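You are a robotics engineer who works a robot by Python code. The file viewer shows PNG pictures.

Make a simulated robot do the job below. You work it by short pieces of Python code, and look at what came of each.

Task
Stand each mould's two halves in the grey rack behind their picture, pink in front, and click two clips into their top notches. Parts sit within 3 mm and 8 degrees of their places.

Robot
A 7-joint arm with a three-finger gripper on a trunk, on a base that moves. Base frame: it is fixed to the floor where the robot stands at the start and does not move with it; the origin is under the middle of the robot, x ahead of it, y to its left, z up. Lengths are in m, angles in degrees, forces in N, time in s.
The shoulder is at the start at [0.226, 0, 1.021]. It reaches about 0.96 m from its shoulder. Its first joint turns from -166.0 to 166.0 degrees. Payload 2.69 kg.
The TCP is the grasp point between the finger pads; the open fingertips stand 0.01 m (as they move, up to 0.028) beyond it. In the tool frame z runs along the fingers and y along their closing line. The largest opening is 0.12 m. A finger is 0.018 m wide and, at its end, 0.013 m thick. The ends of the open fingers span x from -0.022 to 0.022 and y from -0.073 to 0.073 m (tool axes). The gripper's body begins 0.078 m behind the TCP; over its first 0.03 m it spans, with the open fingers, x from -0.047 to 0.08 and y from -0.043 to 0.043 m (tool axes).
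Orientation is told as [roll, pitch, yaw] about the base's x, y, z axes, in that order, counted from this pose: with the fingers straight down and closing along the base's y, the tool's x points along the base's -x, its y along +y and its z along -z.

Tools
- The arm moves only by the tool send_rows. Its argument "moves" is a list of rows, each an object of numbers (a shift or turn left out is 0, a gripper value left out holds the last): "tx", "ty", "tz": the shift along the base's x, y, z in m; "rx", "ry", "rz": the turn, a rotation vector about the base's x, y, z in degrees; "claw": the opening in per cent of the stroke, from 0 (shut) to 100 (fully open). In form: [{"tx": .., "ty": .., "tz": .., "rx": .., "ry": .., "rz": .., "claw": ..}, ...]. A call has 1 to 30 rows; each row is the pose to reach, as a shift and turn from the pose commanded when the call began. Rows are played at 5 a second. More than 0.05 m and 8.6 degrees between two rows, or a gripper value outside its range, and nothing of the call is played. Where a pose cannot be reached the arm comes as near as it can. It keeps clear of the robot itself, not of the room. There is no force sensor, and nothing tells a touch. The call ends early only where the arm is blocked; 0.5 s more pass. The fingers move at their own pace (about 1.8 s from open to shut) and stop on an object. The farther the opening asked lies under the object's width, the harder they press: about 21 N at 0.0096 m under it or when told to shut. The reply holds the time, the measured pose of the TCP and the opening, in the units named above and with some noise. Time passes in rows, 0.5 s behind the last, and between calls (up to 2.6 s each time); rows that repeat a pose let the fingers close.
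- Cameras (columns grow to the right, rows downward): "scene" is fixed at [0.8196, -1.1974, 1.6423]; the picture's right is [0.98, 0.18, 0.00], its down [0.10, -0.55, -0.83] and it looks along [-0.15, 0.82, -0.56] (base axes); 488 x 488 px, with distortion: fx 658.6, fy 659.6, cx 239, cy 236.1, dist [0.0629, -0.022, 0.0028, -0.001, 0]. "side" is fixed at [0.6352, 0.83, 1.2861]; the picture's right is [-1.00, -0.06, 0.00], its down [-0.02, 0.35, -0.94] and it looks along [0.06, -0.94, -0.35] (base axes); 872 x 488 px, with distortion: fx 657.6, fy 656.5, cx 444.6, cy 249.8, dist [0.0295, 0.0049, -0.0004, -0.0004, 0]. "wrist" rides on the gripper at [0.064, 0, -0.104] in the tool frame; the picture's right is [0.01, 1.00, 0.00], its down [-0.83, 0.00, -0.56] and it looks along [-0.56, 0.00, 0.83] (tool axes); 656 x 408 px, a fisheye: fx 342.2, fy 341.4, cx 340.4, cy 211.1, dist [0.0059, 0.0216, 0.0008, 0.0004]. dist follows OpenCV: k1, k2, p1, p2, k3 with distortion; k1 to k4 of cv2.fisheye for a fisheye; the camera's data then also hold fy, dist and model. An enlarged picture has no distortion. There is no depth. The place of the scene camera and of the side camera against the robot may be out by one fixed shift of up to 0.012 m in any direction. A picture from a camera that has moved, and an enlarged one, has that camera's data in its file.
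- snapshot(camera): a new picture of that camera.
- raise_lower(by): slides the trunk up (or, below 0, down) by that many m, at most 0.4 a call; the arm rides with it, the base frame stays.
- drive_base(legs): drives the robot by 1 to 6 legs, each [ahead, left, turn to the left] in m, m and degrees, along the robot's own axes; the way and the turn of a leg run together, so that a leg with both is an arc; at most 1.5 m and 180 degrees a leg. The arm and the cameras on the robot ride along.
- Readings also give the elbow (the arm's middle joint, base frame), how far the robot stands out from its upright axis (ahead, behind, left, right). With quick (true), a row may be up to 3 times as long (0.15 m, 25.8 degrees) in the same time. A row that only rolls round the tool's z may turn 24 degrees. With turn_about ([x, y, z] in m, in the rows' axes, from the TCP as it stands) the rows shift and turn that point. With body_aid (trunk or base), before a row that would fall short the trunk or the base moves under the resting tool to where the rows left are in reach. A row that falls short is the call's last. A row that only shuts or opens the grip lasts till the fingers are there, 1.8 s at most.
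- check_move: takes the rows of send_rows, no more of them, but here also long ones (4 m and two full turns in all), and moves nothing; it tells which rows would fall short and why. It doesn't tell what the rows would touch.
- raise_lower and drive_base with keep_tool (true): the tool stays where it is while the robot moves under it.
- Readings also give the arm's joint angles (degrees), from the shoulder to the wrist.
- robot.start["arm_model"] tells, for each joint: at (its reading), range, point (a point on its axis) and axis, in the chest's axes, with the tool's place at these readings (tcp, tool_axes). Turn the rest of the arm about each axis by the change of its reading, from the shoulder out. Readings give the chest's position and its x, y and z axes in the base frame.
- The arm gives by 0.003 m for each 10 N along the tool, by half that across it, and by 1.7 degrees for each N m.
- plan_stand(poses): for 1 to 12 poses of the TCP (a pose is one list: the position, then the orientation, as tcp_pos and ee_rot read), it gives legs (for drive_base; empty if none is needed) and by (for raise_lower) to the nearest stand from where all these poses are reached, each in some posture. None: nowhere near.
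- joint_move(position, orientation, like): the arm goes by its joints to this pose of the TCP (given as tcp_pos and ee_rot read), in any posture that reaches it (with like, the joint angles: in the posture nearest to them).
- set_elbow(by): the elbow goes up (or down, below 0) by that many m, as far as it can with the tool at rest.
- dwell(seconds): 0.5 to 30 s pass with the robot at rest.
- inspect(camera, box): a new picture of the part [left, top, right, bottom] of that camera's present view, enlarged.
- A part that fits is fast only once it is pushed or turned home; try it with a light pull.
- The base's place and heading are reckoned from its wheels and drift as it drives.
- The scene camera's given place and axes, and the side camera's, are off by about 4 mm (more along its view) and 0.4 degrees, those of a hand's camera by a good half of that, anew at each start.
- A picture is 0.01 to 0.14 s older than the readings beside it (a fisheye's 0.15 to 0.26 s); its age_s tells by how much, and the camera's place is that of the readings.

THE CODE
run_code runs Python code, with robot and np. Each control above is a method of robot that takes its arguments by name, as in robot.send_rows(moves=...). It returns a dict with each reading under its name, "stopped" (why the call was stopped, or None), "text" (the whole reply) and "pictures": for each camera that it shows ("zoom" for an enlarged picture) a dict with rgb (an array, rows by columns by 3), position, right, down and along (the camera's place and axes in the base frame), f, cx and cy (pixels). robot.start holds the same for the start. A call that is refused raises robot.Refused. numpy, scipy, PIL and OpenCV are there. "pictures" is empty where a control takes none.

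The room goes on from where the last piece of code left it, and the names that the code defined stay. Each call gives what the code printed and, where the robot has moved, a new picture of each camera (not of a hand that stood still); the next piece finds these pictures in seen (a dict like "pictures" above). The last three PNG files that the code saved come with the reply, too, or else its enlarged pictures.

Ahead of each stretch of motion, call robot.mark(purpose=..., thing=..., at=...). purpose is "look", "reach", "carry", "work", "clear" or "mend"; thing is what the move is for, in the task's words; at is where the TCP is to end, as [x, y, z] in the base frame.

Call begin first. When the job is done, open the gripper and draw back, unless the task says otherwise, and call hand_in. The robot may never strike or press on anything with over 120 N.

Request:
begin()

```text
The code runs in /workdir/runs/start0.
clock: 0.0
tcp_pos: [0.3555, 0.2883, 1.0916]
ee_rot: [-0.1, -0.1, -0.1]
finger_gap: 0.12
joint angles: [9.2, 122.0, -54.7, 116.2, -45.0, 101.9, -57.5]
elbow: [0.5239, -0.0184, 1.2291]
trunk travel left (down, up): [-0.598, 0.015]
robot x, y, heading: [-0.0009, 0.0004, -0.1]
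stands out: [0.601, 0.306, 0.37, 0.306]
chest position: [0.1268, -0.0001, 1.0205]
chest axes: [[1.0, 0.0, 0.0], [0.0, 1.0, 0.0], [0.0, 0.0, 1.0]]
at 0 s; pictures: scene, wrist, side
```

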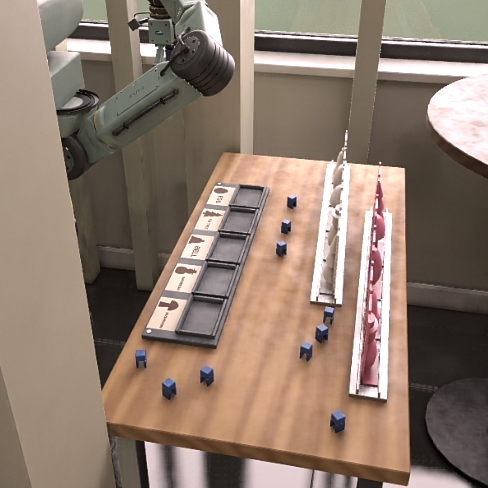

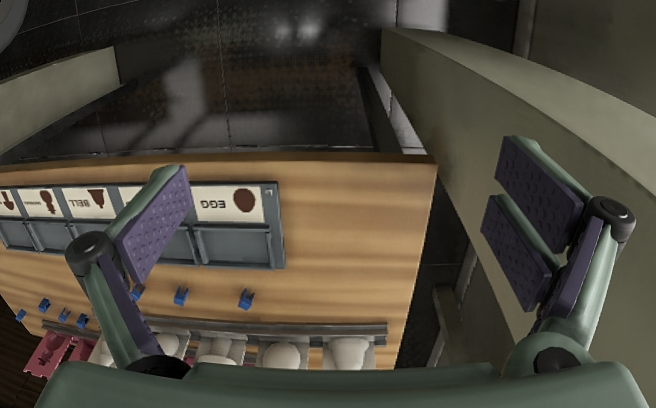

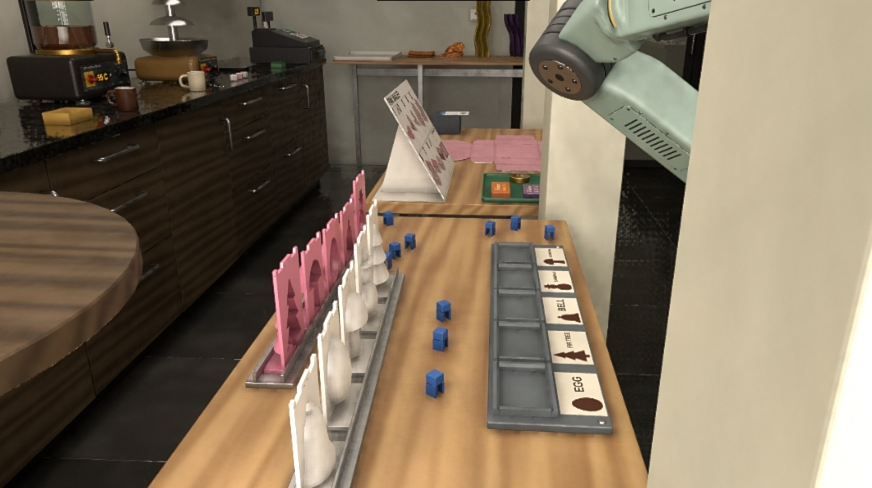

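```python
import json
print({k:(v if k!='pictures' else None) for k,v in robot.start.items()})
for c,p in robot.start['pictures'].items():
    print(c,{k:v for k,v in p.items() if k!='rgb'})
r=robot.inspect(camera='side',box=[230,150,430,400])
print(r['text'])
r=robot.inspect(camera='side',box=[420,200,640,450])
r=robot.inspect(camera='side',box=[360,70,470,210])
```

```text
{'stopped': None, 'text': 'clock: 0.0\ntcp_pos: [0.3555, 0.2883, 1.0916]\nee_rot: [-0.1, -0.1, -0.1]\nfinger_gap: 0.12\njoint angles: [9.2, 122.0, -54.7, 116.2, -45.0, 101.9, -57.5]\nelbow: [0.5239, -0.0184, 1.2291]\ntrunk travel left (down, up): [-0.598, 0.015]\nrobot x, y, heading: [-0.0009, 0.0004, -0.1]\nstands out: [0.601, 0.306, 0.37, 0.306]\nchest position: [0.1268, -0.0001, 1.0205]\nchest axes: [[1.0, 0.0, 0.0], [0.0, 1.0, 0.0], [0.0, 0.0, 1.0]]', 'clock': 0.0, 'tcp_pos': [0.3555, 0.2883, 1.0916], 'ee_rot': [-0.1, -0.1, -0.1], 'finger_gap': 0.12, 'joint angles': [9.2, 122.0, -54.7, 116.2, -45.0, 101.9, -57.5], 'elbow': [0.5239, -0.0184, 1.2291], 'trunk travel left (down, up)': [-0.598, 0.015], 'robot x, y, heading': [-0.0009, 0.0004, -0.1], 'stands out': [0.601, 0.306, 0.37, 0.306], 'chest position': [0.1268, -0.0001, 1.0205], 'chest axes': [[1.0, 0.0, 0.0], [0.0, 1.0, 0.0], [0.0, 0.0, 1.0]], 'pictures': None, 'arm_model': {'at': [9.18, 121.97, -54.68, 116.21, -45.02, 101.89, -57.54], 'range': [[-164.0, 164.0], [-66.0, 124.0], [-147.0, 147.0], [2.0, 147.0], [-164.0, 164.0], [-115.0, 115.0], [-172.0, 172.0]], 'point': [[0.1, 0.0, 0.1], [0.1, 0.0, 0.0], [0.1904, -0.0146, 0.0572], [0.3954, -0.0186, 0.2079], [0.3588, 0.0856, 0.2561], [0.2305, 0.2879, 0.3065], [0.2305, 0.2879, 0.2365]], 'axis': [[0.0, 0.0, -1.0], [-0.1595, -0.9872, 0.0], [0.8375, -0.1353, 0.5295], [-0.5187, -0.5019, 0.6921], [-0.5243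, 0.8262, 0.2062], [-0.8443, -0.5358, -0.0001], [0.0, 0.0002, -1.0]], 'slides': [False, False, False, False, False, False, False], 'tcp': [0.2305, 0.2879, 0.0711], 'tool_axes': [[-1.0, 0.001, 0.0], [0.001, 1.0, 0.0002], [0.0, 0.0002, -1.0]]}}
scene {'position': array([ 0.8196, -1.1974,  1.6423]), 'right': array([0.9834, 0.1814, 0.    ]), 'down': array([ 0.1011, -0.5482, -0.8302]), 'along': array([-0.1506,  0.8165, -0.5574]), 'f': 658.6, 'cx': 239.0, 'cy': 236.1, 'fy': 659.6, 'dist': array([ 0.0629, -0.022 ,  0.0028, -0.001 ,  0.    ]), 'model': 'radial', 'age_s': 0.097}
wrist {'position': array([0.2918, 0.2875, 1.1963]), 'right': array([-3.8e-03,  1.0e+00, -1.0e-04]), 'down': array([0.8309, 0.0032, 0.5563]), 'along': array([ 0.5563,  0.0021, -0.831 ]), 'f': 342.2, 'cx': 340.4, 'cy': 211.1, 'fy': 341.4, 'dist': array([0.0059, 0.0216, 0.0008, 0.0004]), 'model': 'fisheye', 'age_s': 0.201}
side {'position': array([0.6352, 0.83  , 1.2861]), 'right': array([-0.9982, -0.0605,  0.    ]), 'down': array([-0.0212,  0.3492, -0.9368]), 'along': array([ 0.0566, -0.9351, -0.3499]), 'f': 657.6, 'cx': 444.6, 'cy': 249.8, 'fy': 656.5, 'dist': array([ 0.0295,  0.0049, -0.0004, -0.0004,  0.    ]), 'model': 'radial', 'age_s': 0.073}
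1.95 times; it has an f, cx and cy of its own
at 0 s; pictures: 002_zoom.png, 003_zoom.png, 004_zoom.png
```

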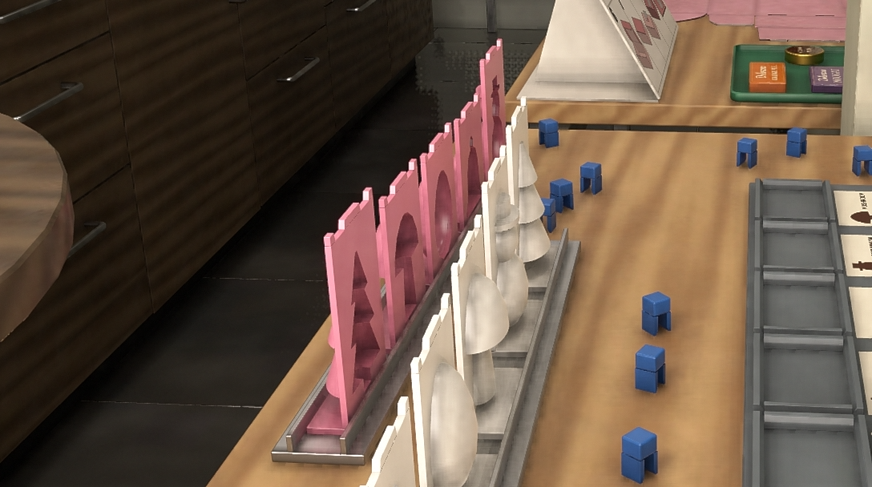

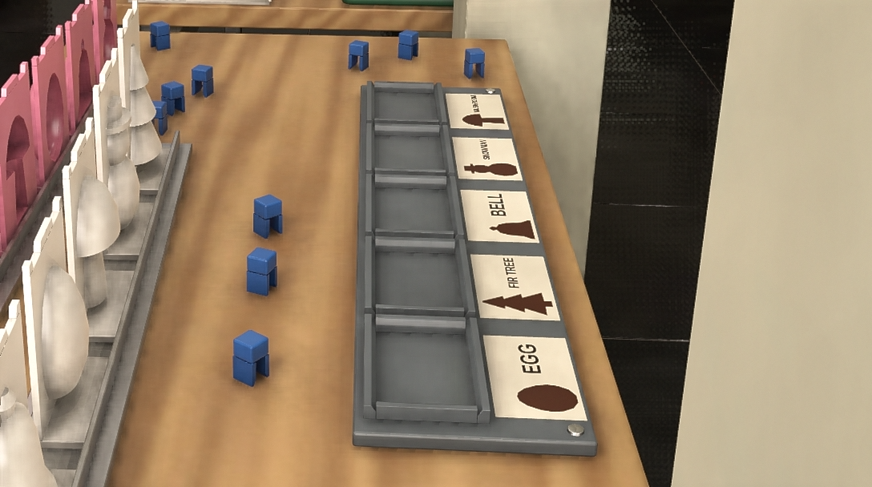

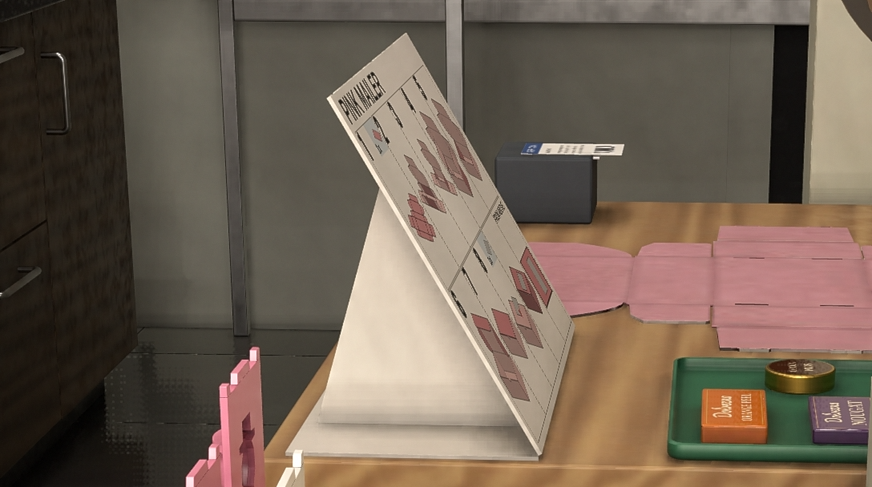

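```python
from PIL import Image
import cv2
Z={}
def zoom(cam,box,name=None):
    r=robot.inspect(camera=cam,box=box)
    p=r['pictures']['zoom']
    if name: Z[name]=p
    return p
zoom('side',[240,230,360,400],'s1')
zoom('side',[270,330,400,488],'s2')
zoom('side',[400,285,480,405],'s3')
```

```text
at 0 s; pictures: 005_zoom.png, 006_zoom.png, 007_zoom.png
```

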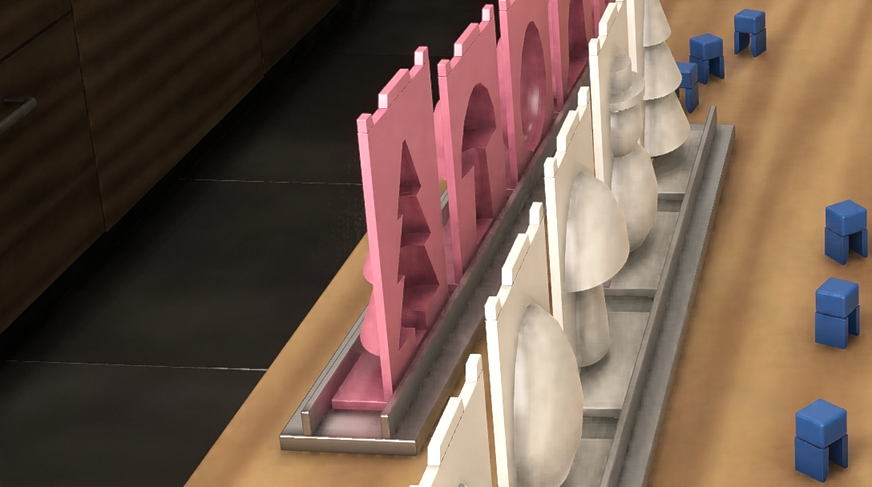

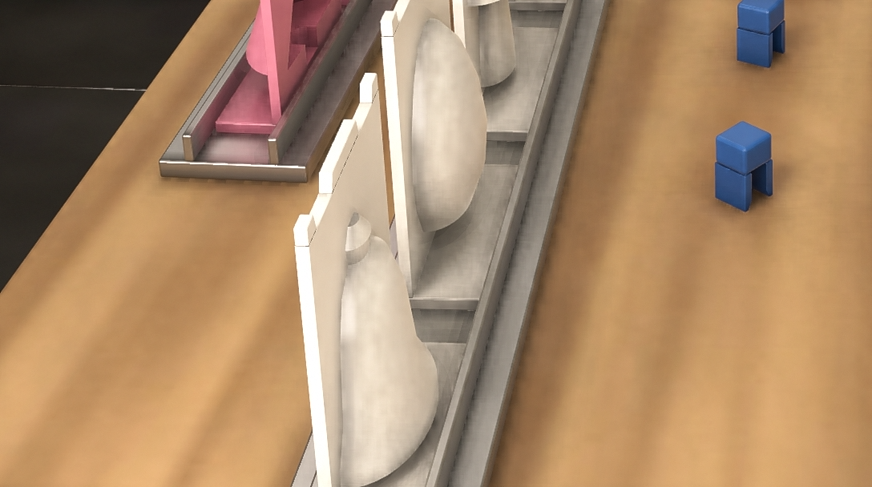

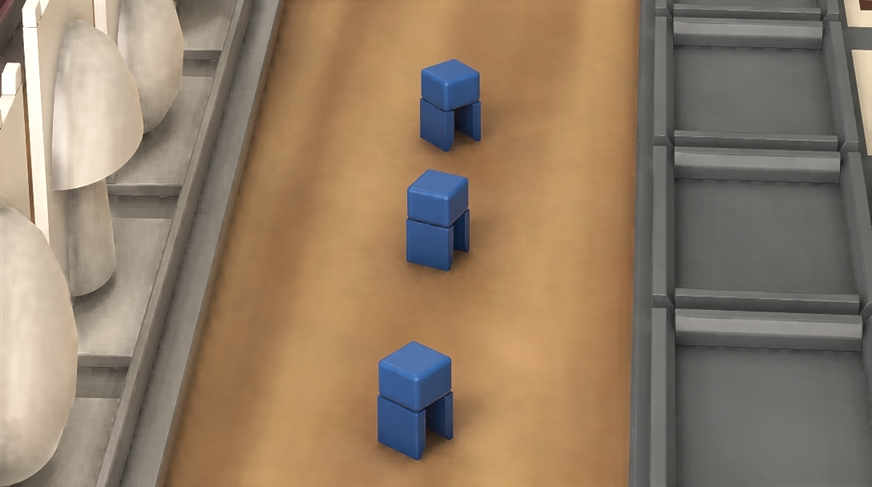

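```python
zoom('scene',[290,120,410,260],'c1')
zoom('scene',[290,280,410,440],'c2')
zoom('scene',[120,170,290,410],'c3')
```

```text
at 0 s; pictures: 008_zoom.png, 009_zoom.png, 010_zoom.png
```

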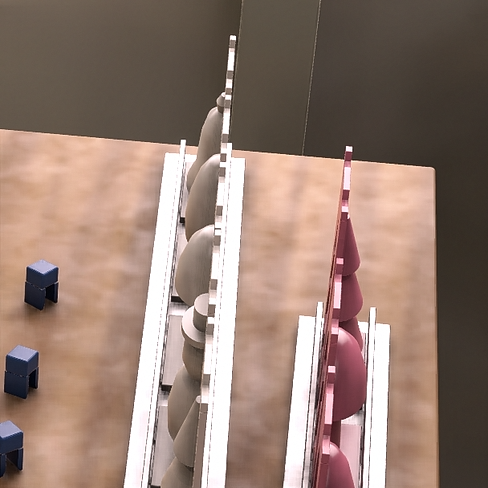

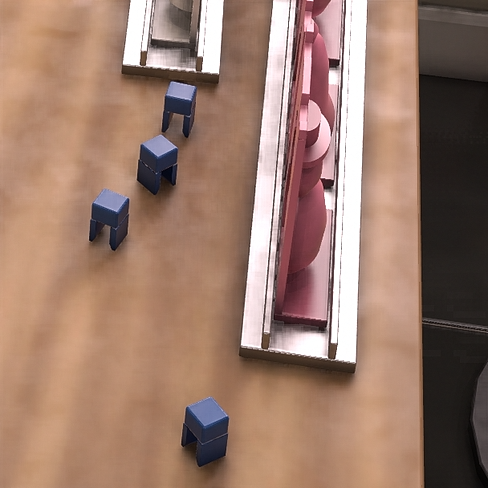

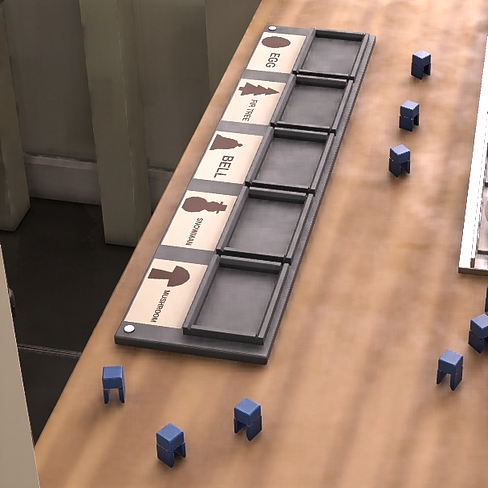

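```python
from scipy.spatial.transform import Rotation as Rot
from scipy.optimize import least_squares
def camR(p): return np.array([p['right'],p['down'],p['along']],float)
def proj(p,X):
    X=np.atleast_2d(np.array(X,float))
    Y=(X-np.array(p['position']))@camR(p).T
    fx=p['f'];fy=p.get('fy',fx); d=p.get('dist'); m=p.get('model')
    x=Y[:,0]/Y[:,2];y=Y[:,1]/Y[:,2]
    if m=='fisheye':
        r=np.hypot(Y[:,0],Y[:,1]);th=np.arctan2(r,Y[:,2])
        td=th*(1+d[0]*th**2+d[1]*th**4+d[2]*th**6+d[3]*th**8)
        x=Y[:,0]/np.maximum(r,1e-9)*td;y=Y[:,1]/np.maximum(r,1e-9)*td
    elif m=='radial' and d is not None:
        r2=x*x+y*y;k=1+d[0]*r2+d[1]*r2**2+d[4]*r2**3
        x,y=x*k+2*d[2]*x*y+d[3]*(r2+2*x*x),y*k+d[2]*(r2+2*y*y)+2*d[3]*x*y
    return np.stack([fx*x+p['cx'],fy*y+p['cy']],1)
def ray(p,uv):
    fx=p['f'];fy=p.get('fy',fx); d=p.get('dist'); m=p.get('model')
    K=np.array([[fx,0,p['cx']],[0,fy,p['cy']],[0,0,1.]])
    uv=np.array(uv,float).reshape(1,1,2)
    if m=='fisheye': n=cv2.fisheye.undistortPoints(uv,K,np.array(d,float)).ravel()
    elif m=='radial' and d is not None: n=cv2.undistortPoints(uv,K,np.array(d,float)).ravel()
    else: n=np.array([(uv[0,0,0]-p['cx'])/fx,(uv[0,0,1]-p['cy'])/fy])
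    v=camR(p).T@np.array([n[0],n[1],1]);return np.array(p['position'],float),v/np.linalg.norm(v)
def onz(p,uv,z):
    o,v=ray(p,uv);return o+v*(z-o[2])/v[2]
def tri(*obs):
    A=np.zeros((3,3));b=np.zeros(3);rs=[]
    for p,uv in obs:
        o,v=ray(p,uv);M=np.eye(3)-np.outer(v,v);A+=M;b+=M@o;rs.append((o,M))
    X=np.linalg.solve(A,b)
    return X,[round(float(np.linalg.norm(M@(X-o)))*1000,1) for o,M in rs]
np.set_printoptions(precision=4,suppress=True,linewidth=160)
print({k:v for k,v in Z['s1'].items() if k!='rgb'})
zoom('side',[470,370,615,450],'s4')
zoom('side',[470,205,600,285],'s5')
zoom('scene',[130,280,225,375],'c4')
```

```text
{'position': array([0.6352, 0.83  , 1.2861]), 'right': array([-0.9982, -0.0605,  0.    ]), 'down': array([-0.0212,  0.3492, -0.9368]), 'along': array([ 0.0566, -0.9351, -0.3499]), 'f': 1885.1, 'cx': 849.1, 'cy': 56.7, 'age_s': 0.073}
at 0 s; pictures: 011_zoom.png, 012_zoom.png, 013_zoom.png
```

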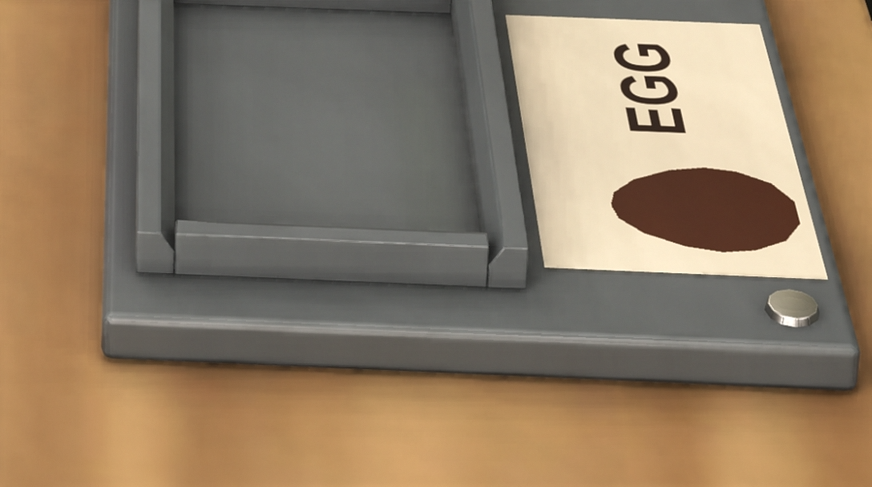

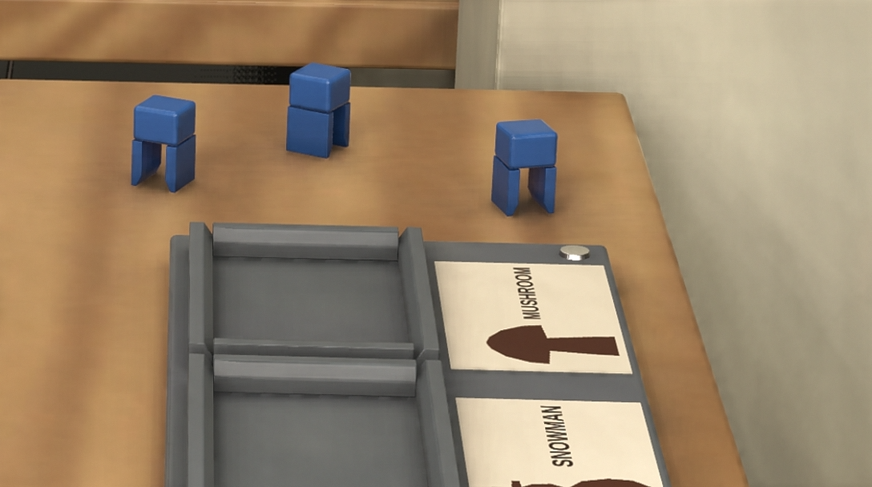

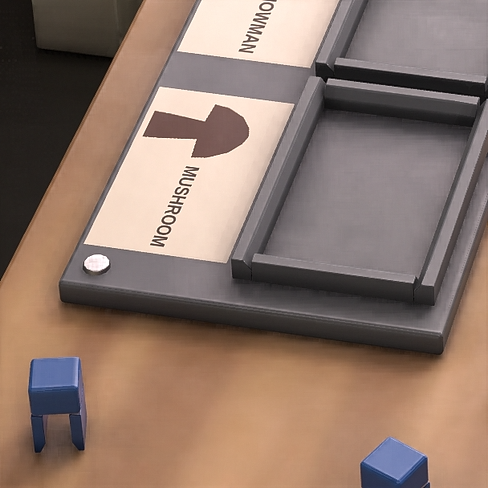

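```python
zoom('scene',[195,170,280,255],'c5')
zoom('scene',[310,120,390,200],'c6')
zoom('scene',[330,290,410,405],'c7')
print('pin mush',tri((Z['s5'],(574,251)),(Z['c4'],(96,262))))
print('card mush outer',tri((Z['s5'],(604,265)),(Z['c4'],(84,244))))
print('card mush inner',tri((Z['s5'],(434,261)),(Z['c4'],(227,262))))
print('card mush outer2',tri((Z['s5'],(632,374)),(Z['c4'],(160,87))))
print('card mush inner2',tri((Z['s5'],(450,369)),(Z['c4'],(295,104))))
```

```text
pin mush (array([ 0.4965, -0.3605,  0.8506]), [6.0, 6.0])
card mush outer (array([ 0.4886, -0.3508,  0.8494]), [6.5, 6.5])
card mush inner (array([ 0.5409, -0.3519,  0.8498]), [5.9, 5.9])
card mush outer2 (array([ 0.4902, -0.2615,  0.8486]), [6.7, 6.7])
card mush inner2 (array([ 0.5424, -0.2631,  0.8488]), [6.2, 6.2])
at 0 s; pictures: 014_zoom.png, 015_zoom.png, 016_zoom.png
```

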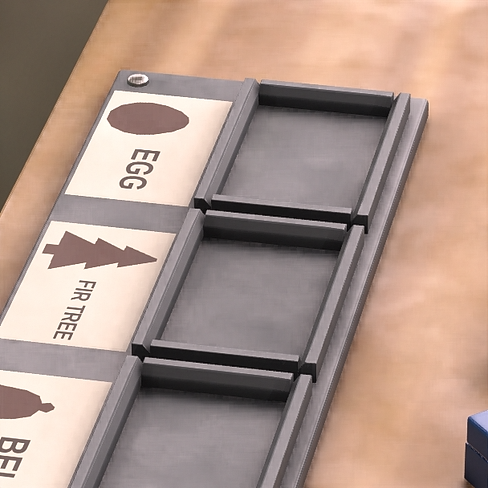

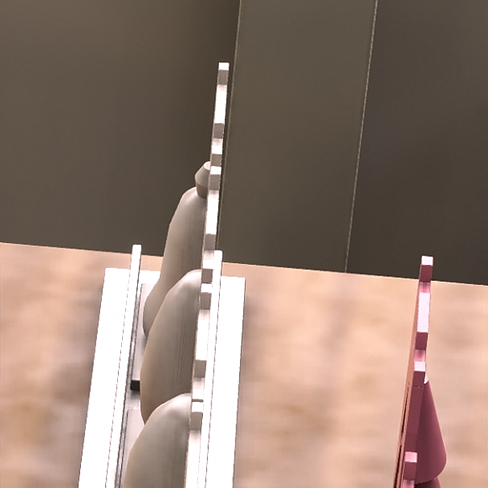

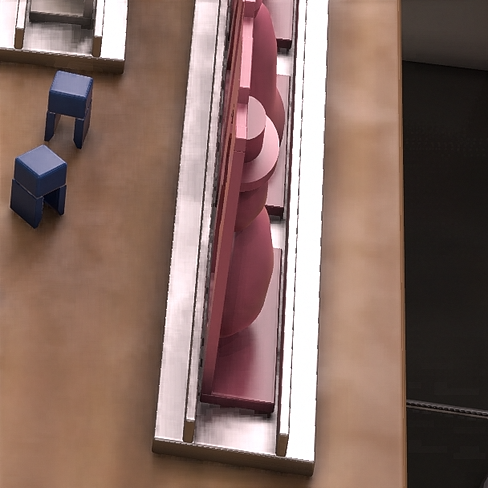

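```python
zoom('wrist',[170,160,310,280],'w1')
zoom('wrist',[150,270,400,380],'w2')
zoom('wrist',[0,170,140,380],'w3')
print({k:v for k,v in Z['w1'].items() if k!='rgb'})
```

```text
{'position': array([0.2918, 0.2875, 1.1963]), 'right': array([-0.0038,  1.    , -0.0001]), 'down': array([0.8309, 0.0032, 0.5563]), 'along': array([ 0.5563,  0.0021, -0.831 ]), 'f': 1424.1, 'cx': 782.5, 'cy': 285.8, 'age_s': 0.201}
at 0 s; pictures: 017_zoom.png, 018_zoom.png, 019_zoom.png
```

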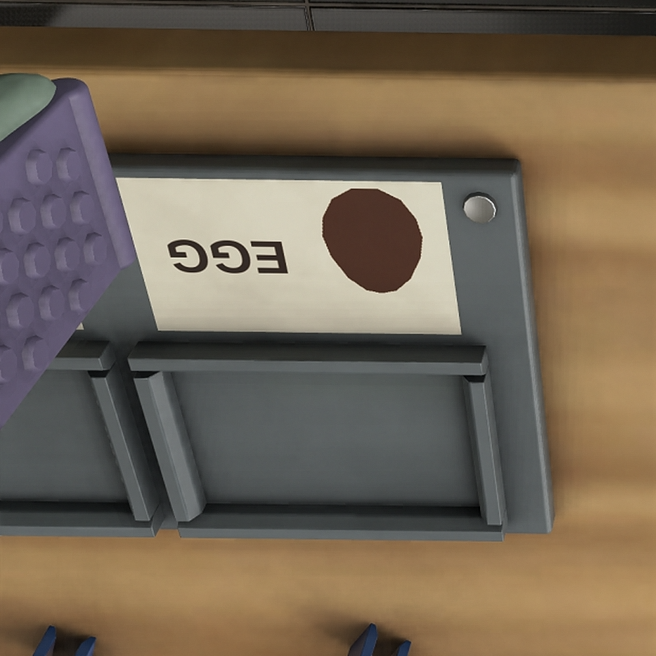

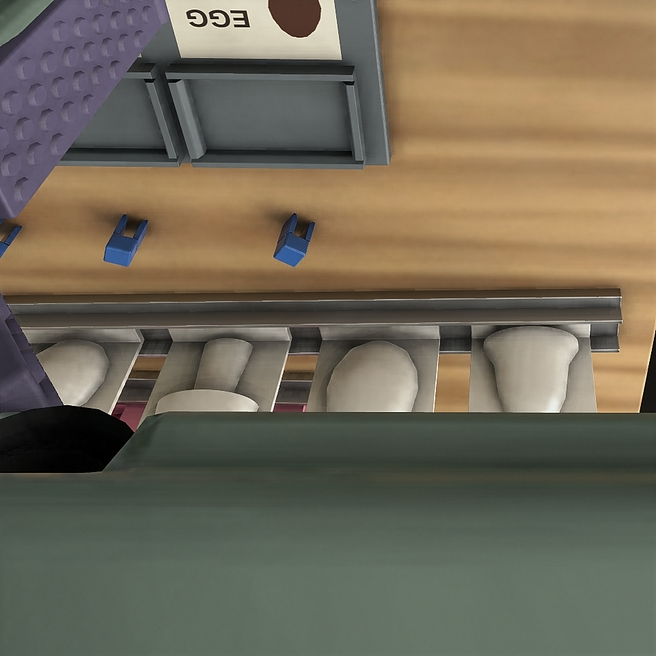

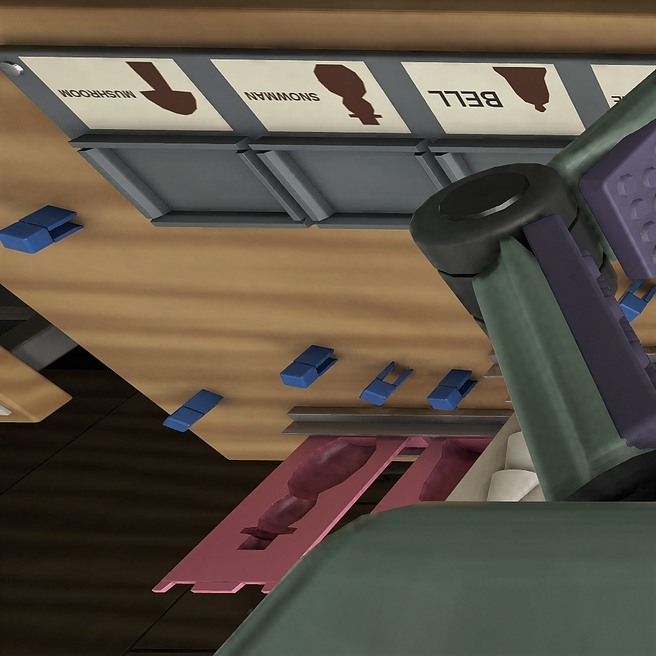

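```python
OBS={
'egg_i-':[('s4',(506,15)),('c5',(188,207)),('w1',(158,330))],
'egg_o-':[('s4',(759,24)),('c5',(64,194))],
'egg_o+':[('s4',(827,279)),('c5',(113,90)),('w1',(442,182))],
'egg_i+':[('s4',(545,267)),('c5',(233,101)),('w1',(461,334))],
'pin_e':[('s4',(793,305)),('c5',(138,78)),('w1',(480,209))],
'mu_o-':[('s5',(604,265)),('c4',(84,244)),('w3',(19,56))],
'mu_i-':[('s5',(434,261)),('c4',(227,262)),('w3',(90,128))],
'mu_o+':[('s5',(632,374)),('c4',(160,87)),('w3',(173,58))],
'mu_i+':[('s5',(450,369)),('c4',(295,104)),('w3',(233,130))],
'pin_m':[('s5',(574,251)),('c4',(96,262)),('w3',(11,69))],
'sn_i-':[('s5',(456,398)),('c4',(310,67)),('w3',(267,131))],
'sn_o-':[('s5',(641,402)),('c4',(178,51)),('w3',(210,59))],
}
for k,o in OBS.items():
    print(k,tri(*[(Z[n],uv) for n,uv in o]), [tri((Z[a[0]],a[1]),(Z[o[-1][0]],o[-1][1])) for a in o[:-1]])
zoom('side',[335,160,395,240],'s6')
zoom('side',[265,235,335,300],'s7')
zoom('side',[280,345,335,425],'s8')
```

```text
egg_i- (array([0.547 , 0.0956, 0.8436]), [8.0, 7.9, 2.7]) [(array([0.5406, 0.1014, 0.8513]), [1.3, 1.3]), (array([0.5516, 0.0963, 0.8387]), [2.9, 2.9])]
egg_o- (array([0.4953, 0.0942, 0.845 ]), [8.1, 8.1]) [(array([0.4953, 0.0942, 0.845 ]), [8.1, 8.1])]
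egg_o+ (array([0.4955, 0.1883, 0.8428]), [8.5, 8.6, 3.3]) [(array([0.4896, 0.1928, 0.8515]), [1.3, 1.3]), (array([0.5   , 0.1903, 0.836 ]), [2.8, 2.8])]
egg_i+ (array([0.5483, 0.1871, 0.843 ]), [8.4, 8.3, 3.2]) [(array([0.5418, 0.1917, 0.8512]), [1.2, 1.2]), (array([0.5535, 0.1892, 0.8367]), [2.2, 2.2])]
pin_e (array([0.5039, 0.1985, 0.8439]), [8.7, 9.0, 3.3]) [(array([0.4976, 0.2026, 0.8524]), [1.2, 1.2]), (array([0.5088, 0.2006, 0.8369]), [2.9, 2.9])]
mu_o- (array([ 0.4868, -0.3512,  0.8486]), [5.3, 8.0, 3.4]) [(array([ 0.4825, -0.3468,  0.8519]), [1.5, 1.5]), (array([ 0.4892, -0.3516,  0.8465]), [5.4, 5.4])]
mu_i- (array([ 0.5392, -0.3524,  0.8488]), [4.7, 7.4, 3.4]) [(array([ 0.5349, -0.3495,  0.8511]), [1.4, 1.4]), (array([ 0.5414, -0.3527,  0.8471]), [5.2, 5.2])]
mu_o+ (array([ 0.4884, -0.2619,  0.8476]), [5.6, 8.1, 3.4]) [(array([ 0.4838, -0.2573,  0.8513]), [1.5, 1.5]), (array([ 0.491 , -0.2624,  0.8454]), [5.4, 5.4])]
mu_i+ (array([ 0.5408, -0.2635,  0.8478]), [5.1, 7.5, 3.2]) [(array([ 0.5363, -0.2595,  0.8508]), [1.3, 1.3]), (array([ 0.5435, -0.264 ,  0.8459]), [5.0, 5.0])]
pin_m (array([ 0.4948, -0.3611,  0.8499]), [4.7, 7.5, 3.3]) [(array([ 0.4908, -0.3578,  0.8525]), [1.2, 1.2]), (array([ 0.497 , -0.3615,  0.8482]), [5.2, 5.2])]
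sn_i- (array([ 0.541 , -0.2415,  0.8479]), [5.3, 7.6, 2.8]) [(array([ 0.5363, -0.237 ,  0.8513]), [0.9, 0.9]), (array([ 0.5439, -0.2423,  0.8462]), [4.9, 4.9])]
sn_o- (array([ 0.4888, -0.2399,  0.8477]), [6.0, 8.5, 3.3]) [(array([ 0.4839, -0.2345,  0.852 ]), [1.3, 1.3]), (array([ 0.4917, -0.2406,  0.8454]), [5.5, 5.5])]
at 0 s; pictures: 020_zoom.png, 021_zoom.png, 022_zoom.png
```

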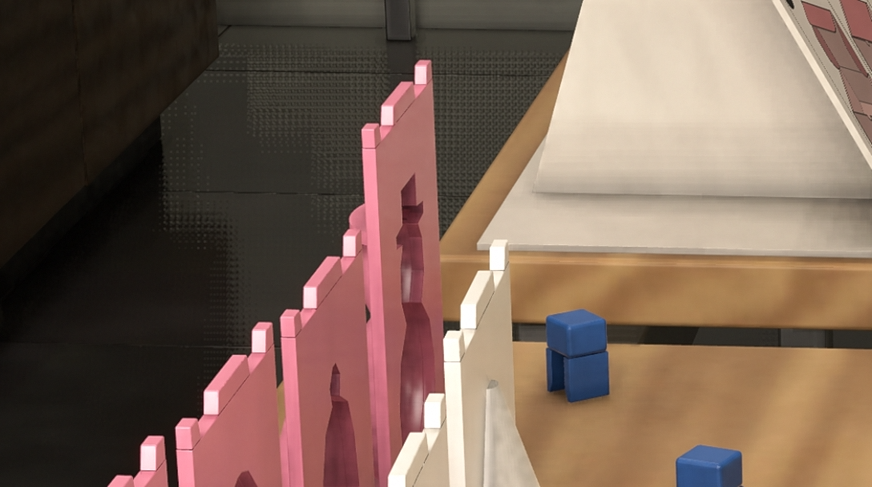

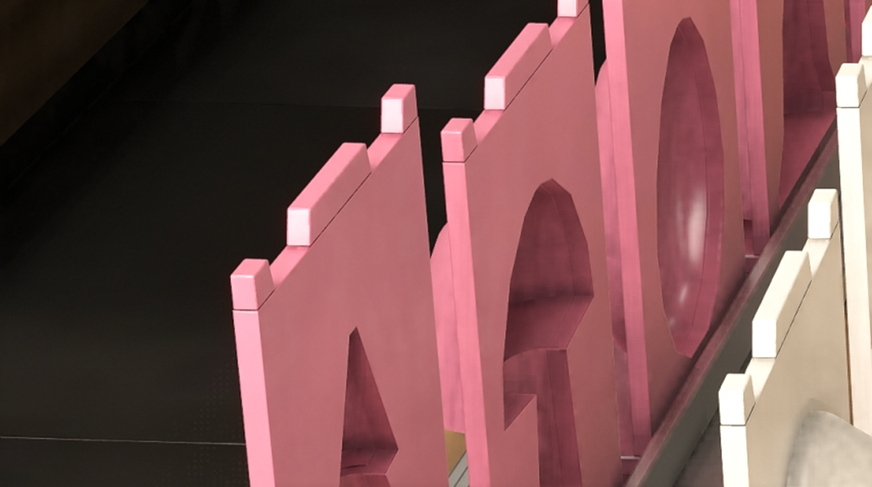

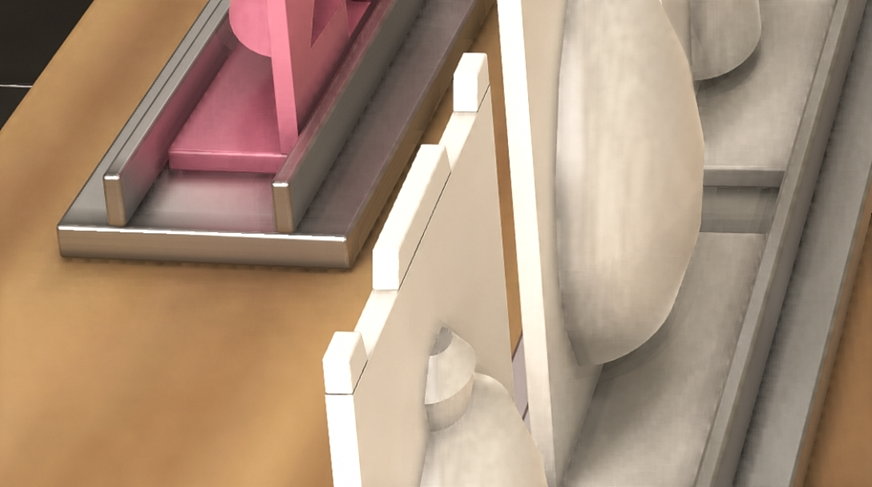

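```python
zoom('scene',[250,185,330,265],'c8')
zoom('scene',[280,295,360,375],'c9')
zoom('side',[375,200,435,275],'s9')
```

```text
at 0 s; pictures: 023_zoom.png, 024_zoom.png, 025_zoom.png
```

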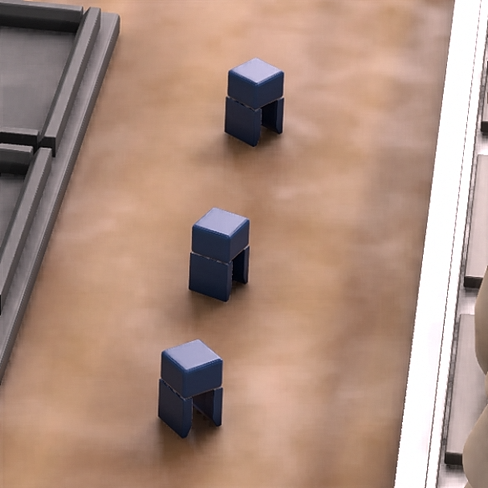

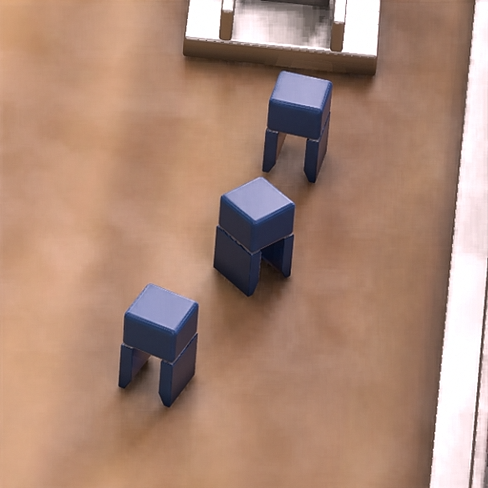

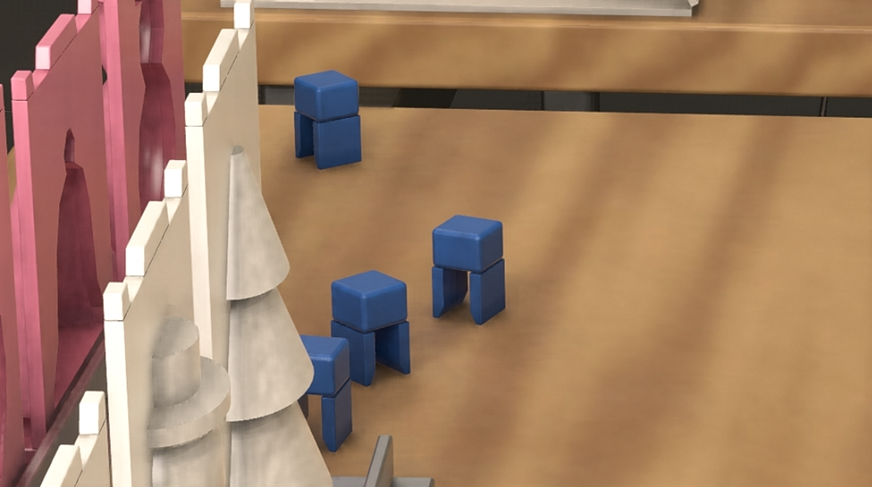

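```python
zoom('scene',[130,335,220,415],'c10')
zoom('scene',[315,360,395,440],'c11')
zoom('scene',[315,170,395,250],'c12')
```

```text
at 0 s; pictures: 026_zoom.png, 027_zoom.png, 028_zoom.png
```

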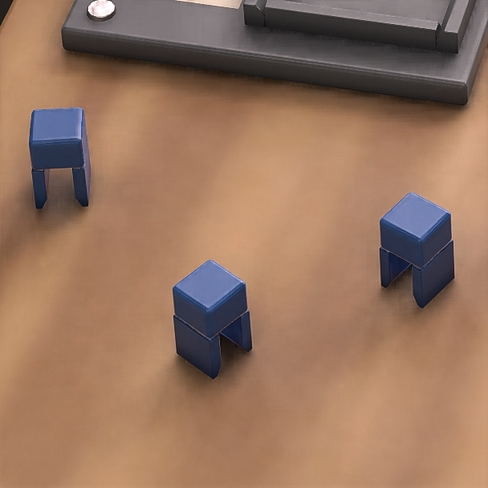

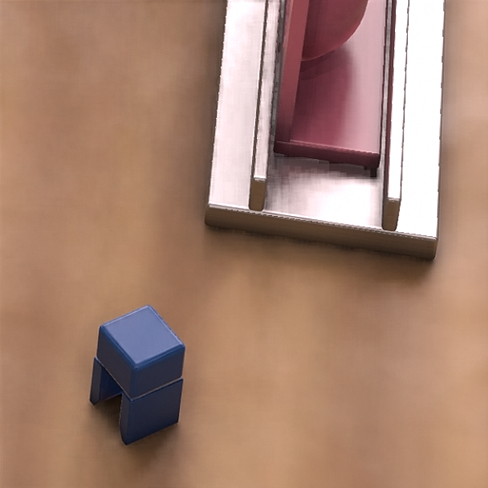

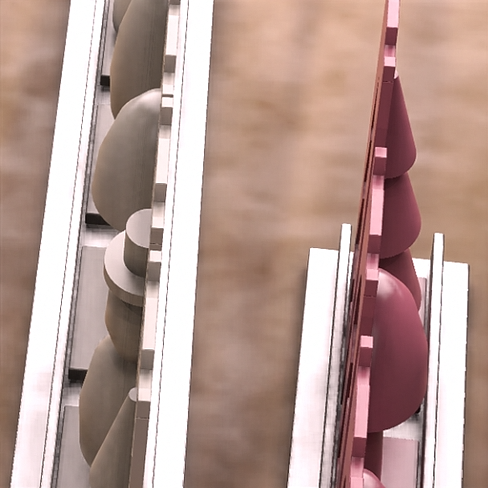

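```python
OBS.update({
'k1':[('s3',(415,356)),('c8',(256,70))],
'k2':[('s3',(437,181)),('c8',(221,221))],
'k3':[('s3',(450,71)),('c8',(192,354))],
'k5':[('s9',(370,280)),('c9',(257,198))],
'k6':[('s9',(468,224)),('c9',(161,306))],
'k7':[('s9',(326,78)),('c11',(142,334))],
'k8':[('s5',(164,104)),('c10',(416,215))],
'k9':[('s5',(320,71)),('c10',(210,283))],
'k10':[('s5',(526,128)),('c10',(56,124))],
'pf+':[('s7',(252,263)),('c6',(427,260))],
'pf-':[('s7',(399,88)),('c6',(420,366))],
'wb+':[('s8',(343,346)),('c6',(224,66))],
'wb-':[('s8',(471,62)),('c6',(215,170))],
})
CAMOF=lambda n:{'s':'side','c':'scene','w':'wrist'}[n[0]]
COR={c:np.zeros(6) for c in ['side','scene','wrist']}
def fix(p,cam,cor=None):
    c=COR[cam] if cor is None else cor
    q=dict(p);R=camR(p)
    # corrections in camera axes
    q['position']=np.array(p['position'])+R.T@c[:3]
    R2=(R.T@Rot.from_rotvec(c[3:]).as_matrix()).T
    q['right'],q['down'],q['along']=R2
    return q
names=list(OBS)
X0=np.array([tri(*[(Z[n],uv) for n,uv in OBS[k]])[0] for k in names])
cards=[i for i,k in enumerate(names) if k[:2] in('eg','mu','sn')]
clips=[i for i,k in enumerate(names) if k[0]=='k']
def res(v):
    cor={'side':v[0:6],'scene':v[6:12],'wrist':v[12:18]};sh=v[18:21];X=v[23:].reshape(-1,3)
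    r=[]
    for k,x in zip(names,X):
        for n,uv in OBS[k]:
            r+=list((proj(fix(Z[n],CAMOF(n),cor[CAMOF(n)]),x)[0]-uv)/1.5)
    for c in['side','scene']:
        R=camR(robot.start['pictures'][c])
        r+=list((cor[c][:3]-R@sh)/np.array([.003,.003,.005]));r+=list(cor[c][3:]/np.radians(.3))
    r+=list(sh/.007)
    r+=list(cor['wrist'][:3]/.002)+list(cor['wrist'][3:]/np.radians(.2))
    r+=list((X[cards,2]-v[21])/.0002)+list((X[clips,2]-v[22])/.0002)
    return np.array(r)
v0=np.r_[np.zeros(21),.85,.87,X0.ravel()]
s=least_squares(res,v0,x_scale=1e-3)
v=s.x;print(s.cost,len(s.fun))
for i,c in enumerate(['side','scene','wrist']):
    COR[c]=v[6*i:6*i+6].copy();print(c,COR[c][:3]*1000,np.degrees(COR[c][3:]))
print(v[18:23])
P=dict(zip(names,v[23:].reshape(-1,3)))
sd=np.sqrt(np.diag(np.linalg.inv(s.jac.T@s.jac)))[23:].reshape(-1,3)
for k,e in zip(names,sd):print(k,P[k],e*1000)
```

```text
13.787087731831996 162
side [4.1613 2.2063 4.8657] [0.0084 0.0087 0.0386]
scene [-4.4344  3.5068 -1.1082] [ 0.6717 -0.3565  0.0774]
wrist [ 0.24    0.3714 -0.0231] [ 0.042  -0.0123  0.0697]
[-0.0036 -0.003  -0.0028  0.8523  0.8698]
egg_i- [0.5384 0.1032 0.8522] [2.5005 2.138  2.7909]
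egg_o- [0.4866 0.1037 0.8523] [2.465  2.2153 2.7925]
egg_o+ [0.4879 0.1938 0.8523] [2.4416 2.095  2.7931]
egg_i+ [0.5397 0.193  0.8523] [2.5029 2.126  2.7831]
pin_e [0.4959 0.2039 0.8534] [2.4523 2.1057 2.804 ]
mu_o- [ 0.4802 -0.3431  0.8523] [2.6478 2.9119 2.7915]
mu_i- [ 0.5322 -0.3438  0.8523] [2.6784 2.9117 2.7951]
mu_o+ [ 0.4816 -0.2533  0.8522] [2.5831 2.705  2.7881]
mu_i+ [ 0.5336 -0.2544  0.8523] [2.6194 2.7125 2.7908]
pin_m [ 0.4881 -0.353   0.8534] [2.659  2.932  2.8166]
sn_i- [ 0.5335 -0.2323  0.8523] [2.6062 2.6659 2.7903]
sn_o- [ 0.4818 -0.2314  0.8523] [2.5691 2.6573 2.7879]
k1 [0.6844 0.1432 0.8698] [2.6588 2.3913 2.7862]
k2 [0.6853 0.0319 0.8698] [2.67   2.4874 2.7859]
k3 [ 0.6864 -0.0553  0.8698] [2.6896 2.5796 2.7859]
k5 [ 0.7917 -0.3065  0.8699] [2.9272 3.0583 2.7875]
k6 [ 0.7692 -0.3568  0.8698] [2.9231 3.1001 2.7871]
k7 [ 0.8314 -0.4991  0.8698] [3.1124 3.4149 2.7887]
k8 [ 0.6156 -0.4432  0.8698] [2.8089 3.1232 2.7848]
k9 [ 0.5624 -0.4815  0.8698] [2.7999 3.1871 2.7842]
k10 [ 0.4974 -0.4251  0.8698] [2.7205 3.0725 2.7828]
pf+ [0.8744 0.1183 0.9876] [2.9668 3.0694 2.7293]
pf- [0.8731 0.0379 0.9876] [2.9535 3.1154 2.7234]
wb+ [0.7937 0.3426 0.9569] [2.8737 2.7008 2.7706]
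wb- [0.7972 0.254  0.9528] [2.8444 2.7256 2.7591]
at 0 s; pictures: none, as the robot has not moved
```

```python
OBS['wb-']=[('s8',(471,62)),('c6',(217,147))]
s=least_squares(res,v,x_scale=1e-3)
v=s.x;print(s.cost,len(s.fun))
for i,c in enumerate(['side','scene','wrist']):
    COR[c]=v[6*i:6*i+6].copy();print(c,COR[c][:3]*1000,np.degrees(COR[c][3:]))
P=dict(zip(names,v[23:].reshape(-1,3)));print(v[21:23],P['wb+'],P['wb-'],P['pf+'],P['pf-'])
F=lambda n:fix(Z[n],CAMOF(n))
zr=v[21]
def ony(p,uv,y):
    o,d=ray(p,uv);return o+d*(y-o[1])/d[1]
def onx(p,uv,x):
    o,d=ray(p,uv);return o+d*(x-o[0])/d[0]
print('pocket egg')
for uv in [(137,271),(174,274),(487,286),(526,288)]: print(uv,onz(F('s4'),uv,zr))
y0=onz(F('s4'),(137,271),zr)[1]
for uv in [(137,232),(160,233),(174,250),(177,235),(487,248),(505,248),(526,249),(104,318),(104,355)]: print(uv,ony(F('s4'),uv,y0))
print('rack corner',onz(F('s4'),(104,315),zr)); y1=onz(F('s4'),(104,315),zr)[1]; print(ony(F('s4'),(104,357),y1))
print('w1')
for uv in [(176,373),(463,376),(481,506),(204,505),(133,343),(484,345)]: print(uv,onz(F('w1'),uv,zr),onz(F('w1'),uv,zr+.008))
print('c4')
for uv in [(232,277),(251,279),(414,302),(434,305),(328,110),(472,127)]: print(uv,onz(F('c4'),uv,zr))
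print('pink fir')
yy=P['pf+'][1]+.004
for uv in [(231,277),(256,279),(233,310),(258,311)]: print(uv,ony(F('s7'),uv,yy))
for uv in [(169,151),(169,168),(287,157),(280,155),(298,148)]: print(uv,ony(F('s8'),uv,yy))
xx=ony(F('s7'),(258,311),yy)[0]
for uv in [(258,311),(275,291),(310,246),(369,168),(402,133),(419,117),(256,279),(270,261),(308,210),(366,144),(402,97),(414,85)]: print(uv,onx(F('s7'),uv,xx), onz(F('s7'),uv,P['pf+'][2]),onz(F('s7'),uv,P['pf+'][2]-.008))
```

```text
8.277236652374711 162
side [3.6537 1.5738 3.895 ] [-0.0321  0.0251  0.0145]
scene [-4.2073  2.178  -1.2572] [ 0.6234 -0.3638  0.04  ]
wrist [0.1886 0.3105 0.0292] [0.0435 0.0042 0.0639]
[0.8522 0.8698] [0.7941 0.3429 0.9571] [0.7953 0.2632 0.958 ] [0.8747 0.1189 0.9878] [0.8733 0.0386 0.9878]
pocket egg
(137, 271) [0.6154 0.199  0.8522]
(174, 274) [0.6086 0.1995 0.8522]
(487, 286) [0.5509 0.1999 0.8522]
(526, 288) [0.5438 0.2001 0.8522]
(137, 232) [0.6156 0.199  0.8607]
(160, 233) [0.6114 0.199  0.8607]
(174, 250) [0.6087 0.199  0.8571]
(177, 235) [0.6082 0.199  0.8604]
(487, 248) [0.5513 0.199  0.8599]
(505, 248) [0.548 0.199 0.86 ]
(526, 249) [0.5441 0.199  0.8599]
(104, 318) [0.6213 0.199  0.8416]
(104, 355) [0.6211 0.199  0.8334]
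rack corner [0.6215 0.2131 0.8522]
[0.6213 0.2131 0.8431]
w1
(176, 373) [0.5544 0.1049 0.8522] [0.5483 0.1091 0.8602]
(463, 376) [0.5553 0.1917 0.8522] [0.5492 0.1939 0.8602]
(481, 506) [0.6082 0.1911 0.8522] [0.6009 0.1933 0.8602]
(204, 505) [0.608  0.1014 0.8522] [0.6007 0.1058 0.8602]
(133, 343) [0.5432 0.0947 0.8522] [0.5373 0.0992 0.8602]
(484, 345) [0.5436 0.1994 0.8522] [0.5378 0.2015 0.8602]
c4
(232, 277) [ 0.536  -0.3502  0.8522]
(251, 279) [ 0.5427 -0.35    0.8522]
(414, 302) [ 0.6008 -0.3512  0.8522]
(434, 305) [ 0.6079 -0.3514  0.8522]
(328, 110) [ 0.5464 -0.255   0.8522]
(472, 127) [ 0.6007 -0.2551  0.8522]
pink fir
(231, 277) [0.8768 0.1229 0.987 ]
(256, 279) [0.8729 0.1229 0.9868]
(233, 310) [0.8771 0.1229 0.9814]
(258, 311) [0.873  0.1229 0.9813]
(169, 151) [0.9003 0.1229 0.8542]
(169, 168) [0.9007 0.1229 0.8501]
(287, 157) [0.8758 0.1229 0.8536]
(280, 155) [0.8772 0.1229 0.854 ]
(298, 148) [0.8733 0.1229 0.8558]
(258, 311) [0.873  0.1229 0.9813] [0.8678 0.1382 0.9878] [0.8742 0.1195 0.9798]
(275, 291) [0.873 0.114 0.981] [0.8676 0.1301 0.9878] [0.874  0.1113 0.9798]
(310, 246) [0.873  0.0947 0.9809] [0.8675 0.1114 0.9878] [0.8739 0.0921 0.9798]
(369, 168) [0.873  0.0599 0.9811] [0.8677 0.0769 0.9878] [0.8741 0.0566 0.9798]
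(402, 133) [0.873  0.0396 0.9798] [0.8667 0.0604 0.9878] [0.873  0.0397 0.9798]
(419, 117) [0.873  0.0289 0.9788] [0.8659 0.0527 0.9878] [0.8722 0.0317 0.9798]
(256, 279) [0.873  0.1224 0.9865] [0.872  0.1255 0.9878] [0.8785 0.1065 0.9798]
(270, 261) [0.873  0.115  0.9866] [0.872  0.118  0.9878] [0.8785 0.0988 0.9798]
(308, 210) [0.873 0.094 0.987] [0.8723 0.0961 0.9878] [0.8788 0.0764 0.9798]
(366, 144) [0.873  0.0604 0.9857] [0.8713 0.066  0.9878] [0.8778 0.0454 0.9798]
(402, 97) [0.873  0.0379 0.9858] [0.8714 0.0432 0.9878] [0.8779 0.022  0.9798]
(414, 85) [0.873  0.0303 0.9853] [0.871  0.0372 0.9878] [0.8774 0.0158 0.9798]
at 0 s; pictures: none, as the robot has not moved
```

```python
S0={c:fix(robot.start['pictures'][c],c) for c in COR}
W=S0['wrist']
for uv in [(381,29),(420,29),(381,62),(115,46),(120,84),(516,50),(530,55)]: print(uv,onz(W,uv,0))
print('table corners',onz(W,(436,163),.844),onz(S0['scene'],(223,153),.844),onz(S0['scene'],(405,167),.844),onz(S0['scene'],(409,472),.844),onz(S0['scene'],(104,418),.844),onz(S0['side'],(564,221),.844))
def az(p,uv):
    o,d=ray(p,uv);return o[:2],d[:2]/np.linalg.norm(d[:2])
def inter(a,b):
    t=np.linalg.solve(np.array([a[1],-b[1]]).T,b[0]-a[0]);return a[0]+t[0]*a[1]
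print('+y pillar')
for uv in [(697,50),(652,450)]: print('side',az(S0['side'],uv))
for uv in [(254,20),(252,140),(237,30),(240,140),(205,110)]: print('scene',uv,az(S0['scene'],uv))
for uv in [(470,235),(520,330),(600,90),(500,45),(440,150),(560,150)]: print('wrist',uv,az(W,uv))
print('-y pillar')
for uv in [(40,10),(100,380),(110,480)]: print('scene',uv,az(S0['scene'],uv))
for uv in [(545,120),(541,200),(626,150),(612,300),(550,200)]: print('side',uv,az(S0['side'],uv))
for uv in [(10,165),(10,75)]: print('wrist',uv,az(W,uv))
im=[cv2.resize(robot.start['pictures'][c]['rgb'],None,fx=2,fy=2,interpolation=cv2.INTER_CUBIC) for c in ['wrist','scene']]
Image.fromarray(im[0]).save('a.png');Image.fromarray(im[1]).save('b.png')
```

```text
(381, 29) [0.3581 0.4243 0.    ]
(420, 29) [0.35   0.5573 0.    ]
(381, 62) [0.4742 0.4284 0.    ]
(115, 46) [ 0.3379 -0.5676  0.    ]
(120, 84) [ 0.4913 -0.5777  0.    ]
(516, 50) [0.3841 0.9271 0.    ]
(530, 55) [0.3941 0.9898 0.    ]
table corners [0.4597 0.3999 0.844 ] [0.4663 0.3921 0.844 ] [0.9515 0.3952 0.844 ] [ 0.9363 -0.5597  0.844 ] [ 0.4763 -0.5467  0.844 ] [ 0.4557 -0.5379  0.844 ]
+y pillar
side (array([0.6317, 0.8267]), array([-0.2865, -0.9581]))
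side (array([0.6317, 0.8267]), array([-0.2968, -0.9549]))
scene (254, 20) (array([ 0.8159, -1.2004]), array([-0.1652,  0.9863]))
scene (252, 140) (array([ 0.8159, -1.2004]), array([-0.1669,  0.986 ]))
scene (237, 30) (array([ 0.8159, -1.2004]), array([-0.1902,  0.9817]))
scene (240, 140) (array([ 0.8159, -1.2004]), array([-0.1864,  0.9825]))
scene (205, 110) (array([ 0.8159, -1.2004]), array([-0.2413,  0.9705]))
wrist (470, 235) (array([0.2921, 0.2877]), array([0.8383, 0.5452]))
wrist (520, 330) (array([0.2921, 0.2877]), array([0.8256, 0.5642]))
wrist (600, 90) (array([0.2921, 0.2877]), array([0.1716, 0.9852]))
wrist (500, 45) (array([0.2921, 0.2877]), array([0.1432, 0.9897]))
wrist (440, 150) (array([0.2921, 0.2877]), array([0.7958, 0.6055]))
wrist (560, 150) (array([0.2921, 0.2877]), array([0.4506, 0.8927]))
-y pillar
scene (40, 10) (array([ 0.8159, -1.2004]), array([-0.4551,  0.8904]))
scene (100, 380) (array([ 0.8159, -1.2004]), array([-0.4574,  0.8892]))
scene (110, 480) (array([ 0.8159, -1.2004]), array([-0.4682,  0.8836]))
side (545, 120) (array([0.6317, 0.8267]), array([-0.0903, -0.9959]))
side (541, 200) (array([0.6317, 0.8267]), array([-0.0908, -0.9959]))
side (626, 150) (array([0.6317, 0.8267]), array([-0.2096, -0.9778]))
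side (612, 300) (array([0.6317, 0.8267]), array([-0.2108, -0.9775]))
side (550, 200) (array([0.6317, 0.8267]), array([-0.1046, -0.9945]))
wrist (10, 165) (array([0.2921, 0.2877]), array([ 0.2754, -0.9613]))
wrist (10, 75) (array([0.2921, 0.2877]), array([ 0.0339, -0.9994]))
at 0 s; pictures: a.png, b.png
```

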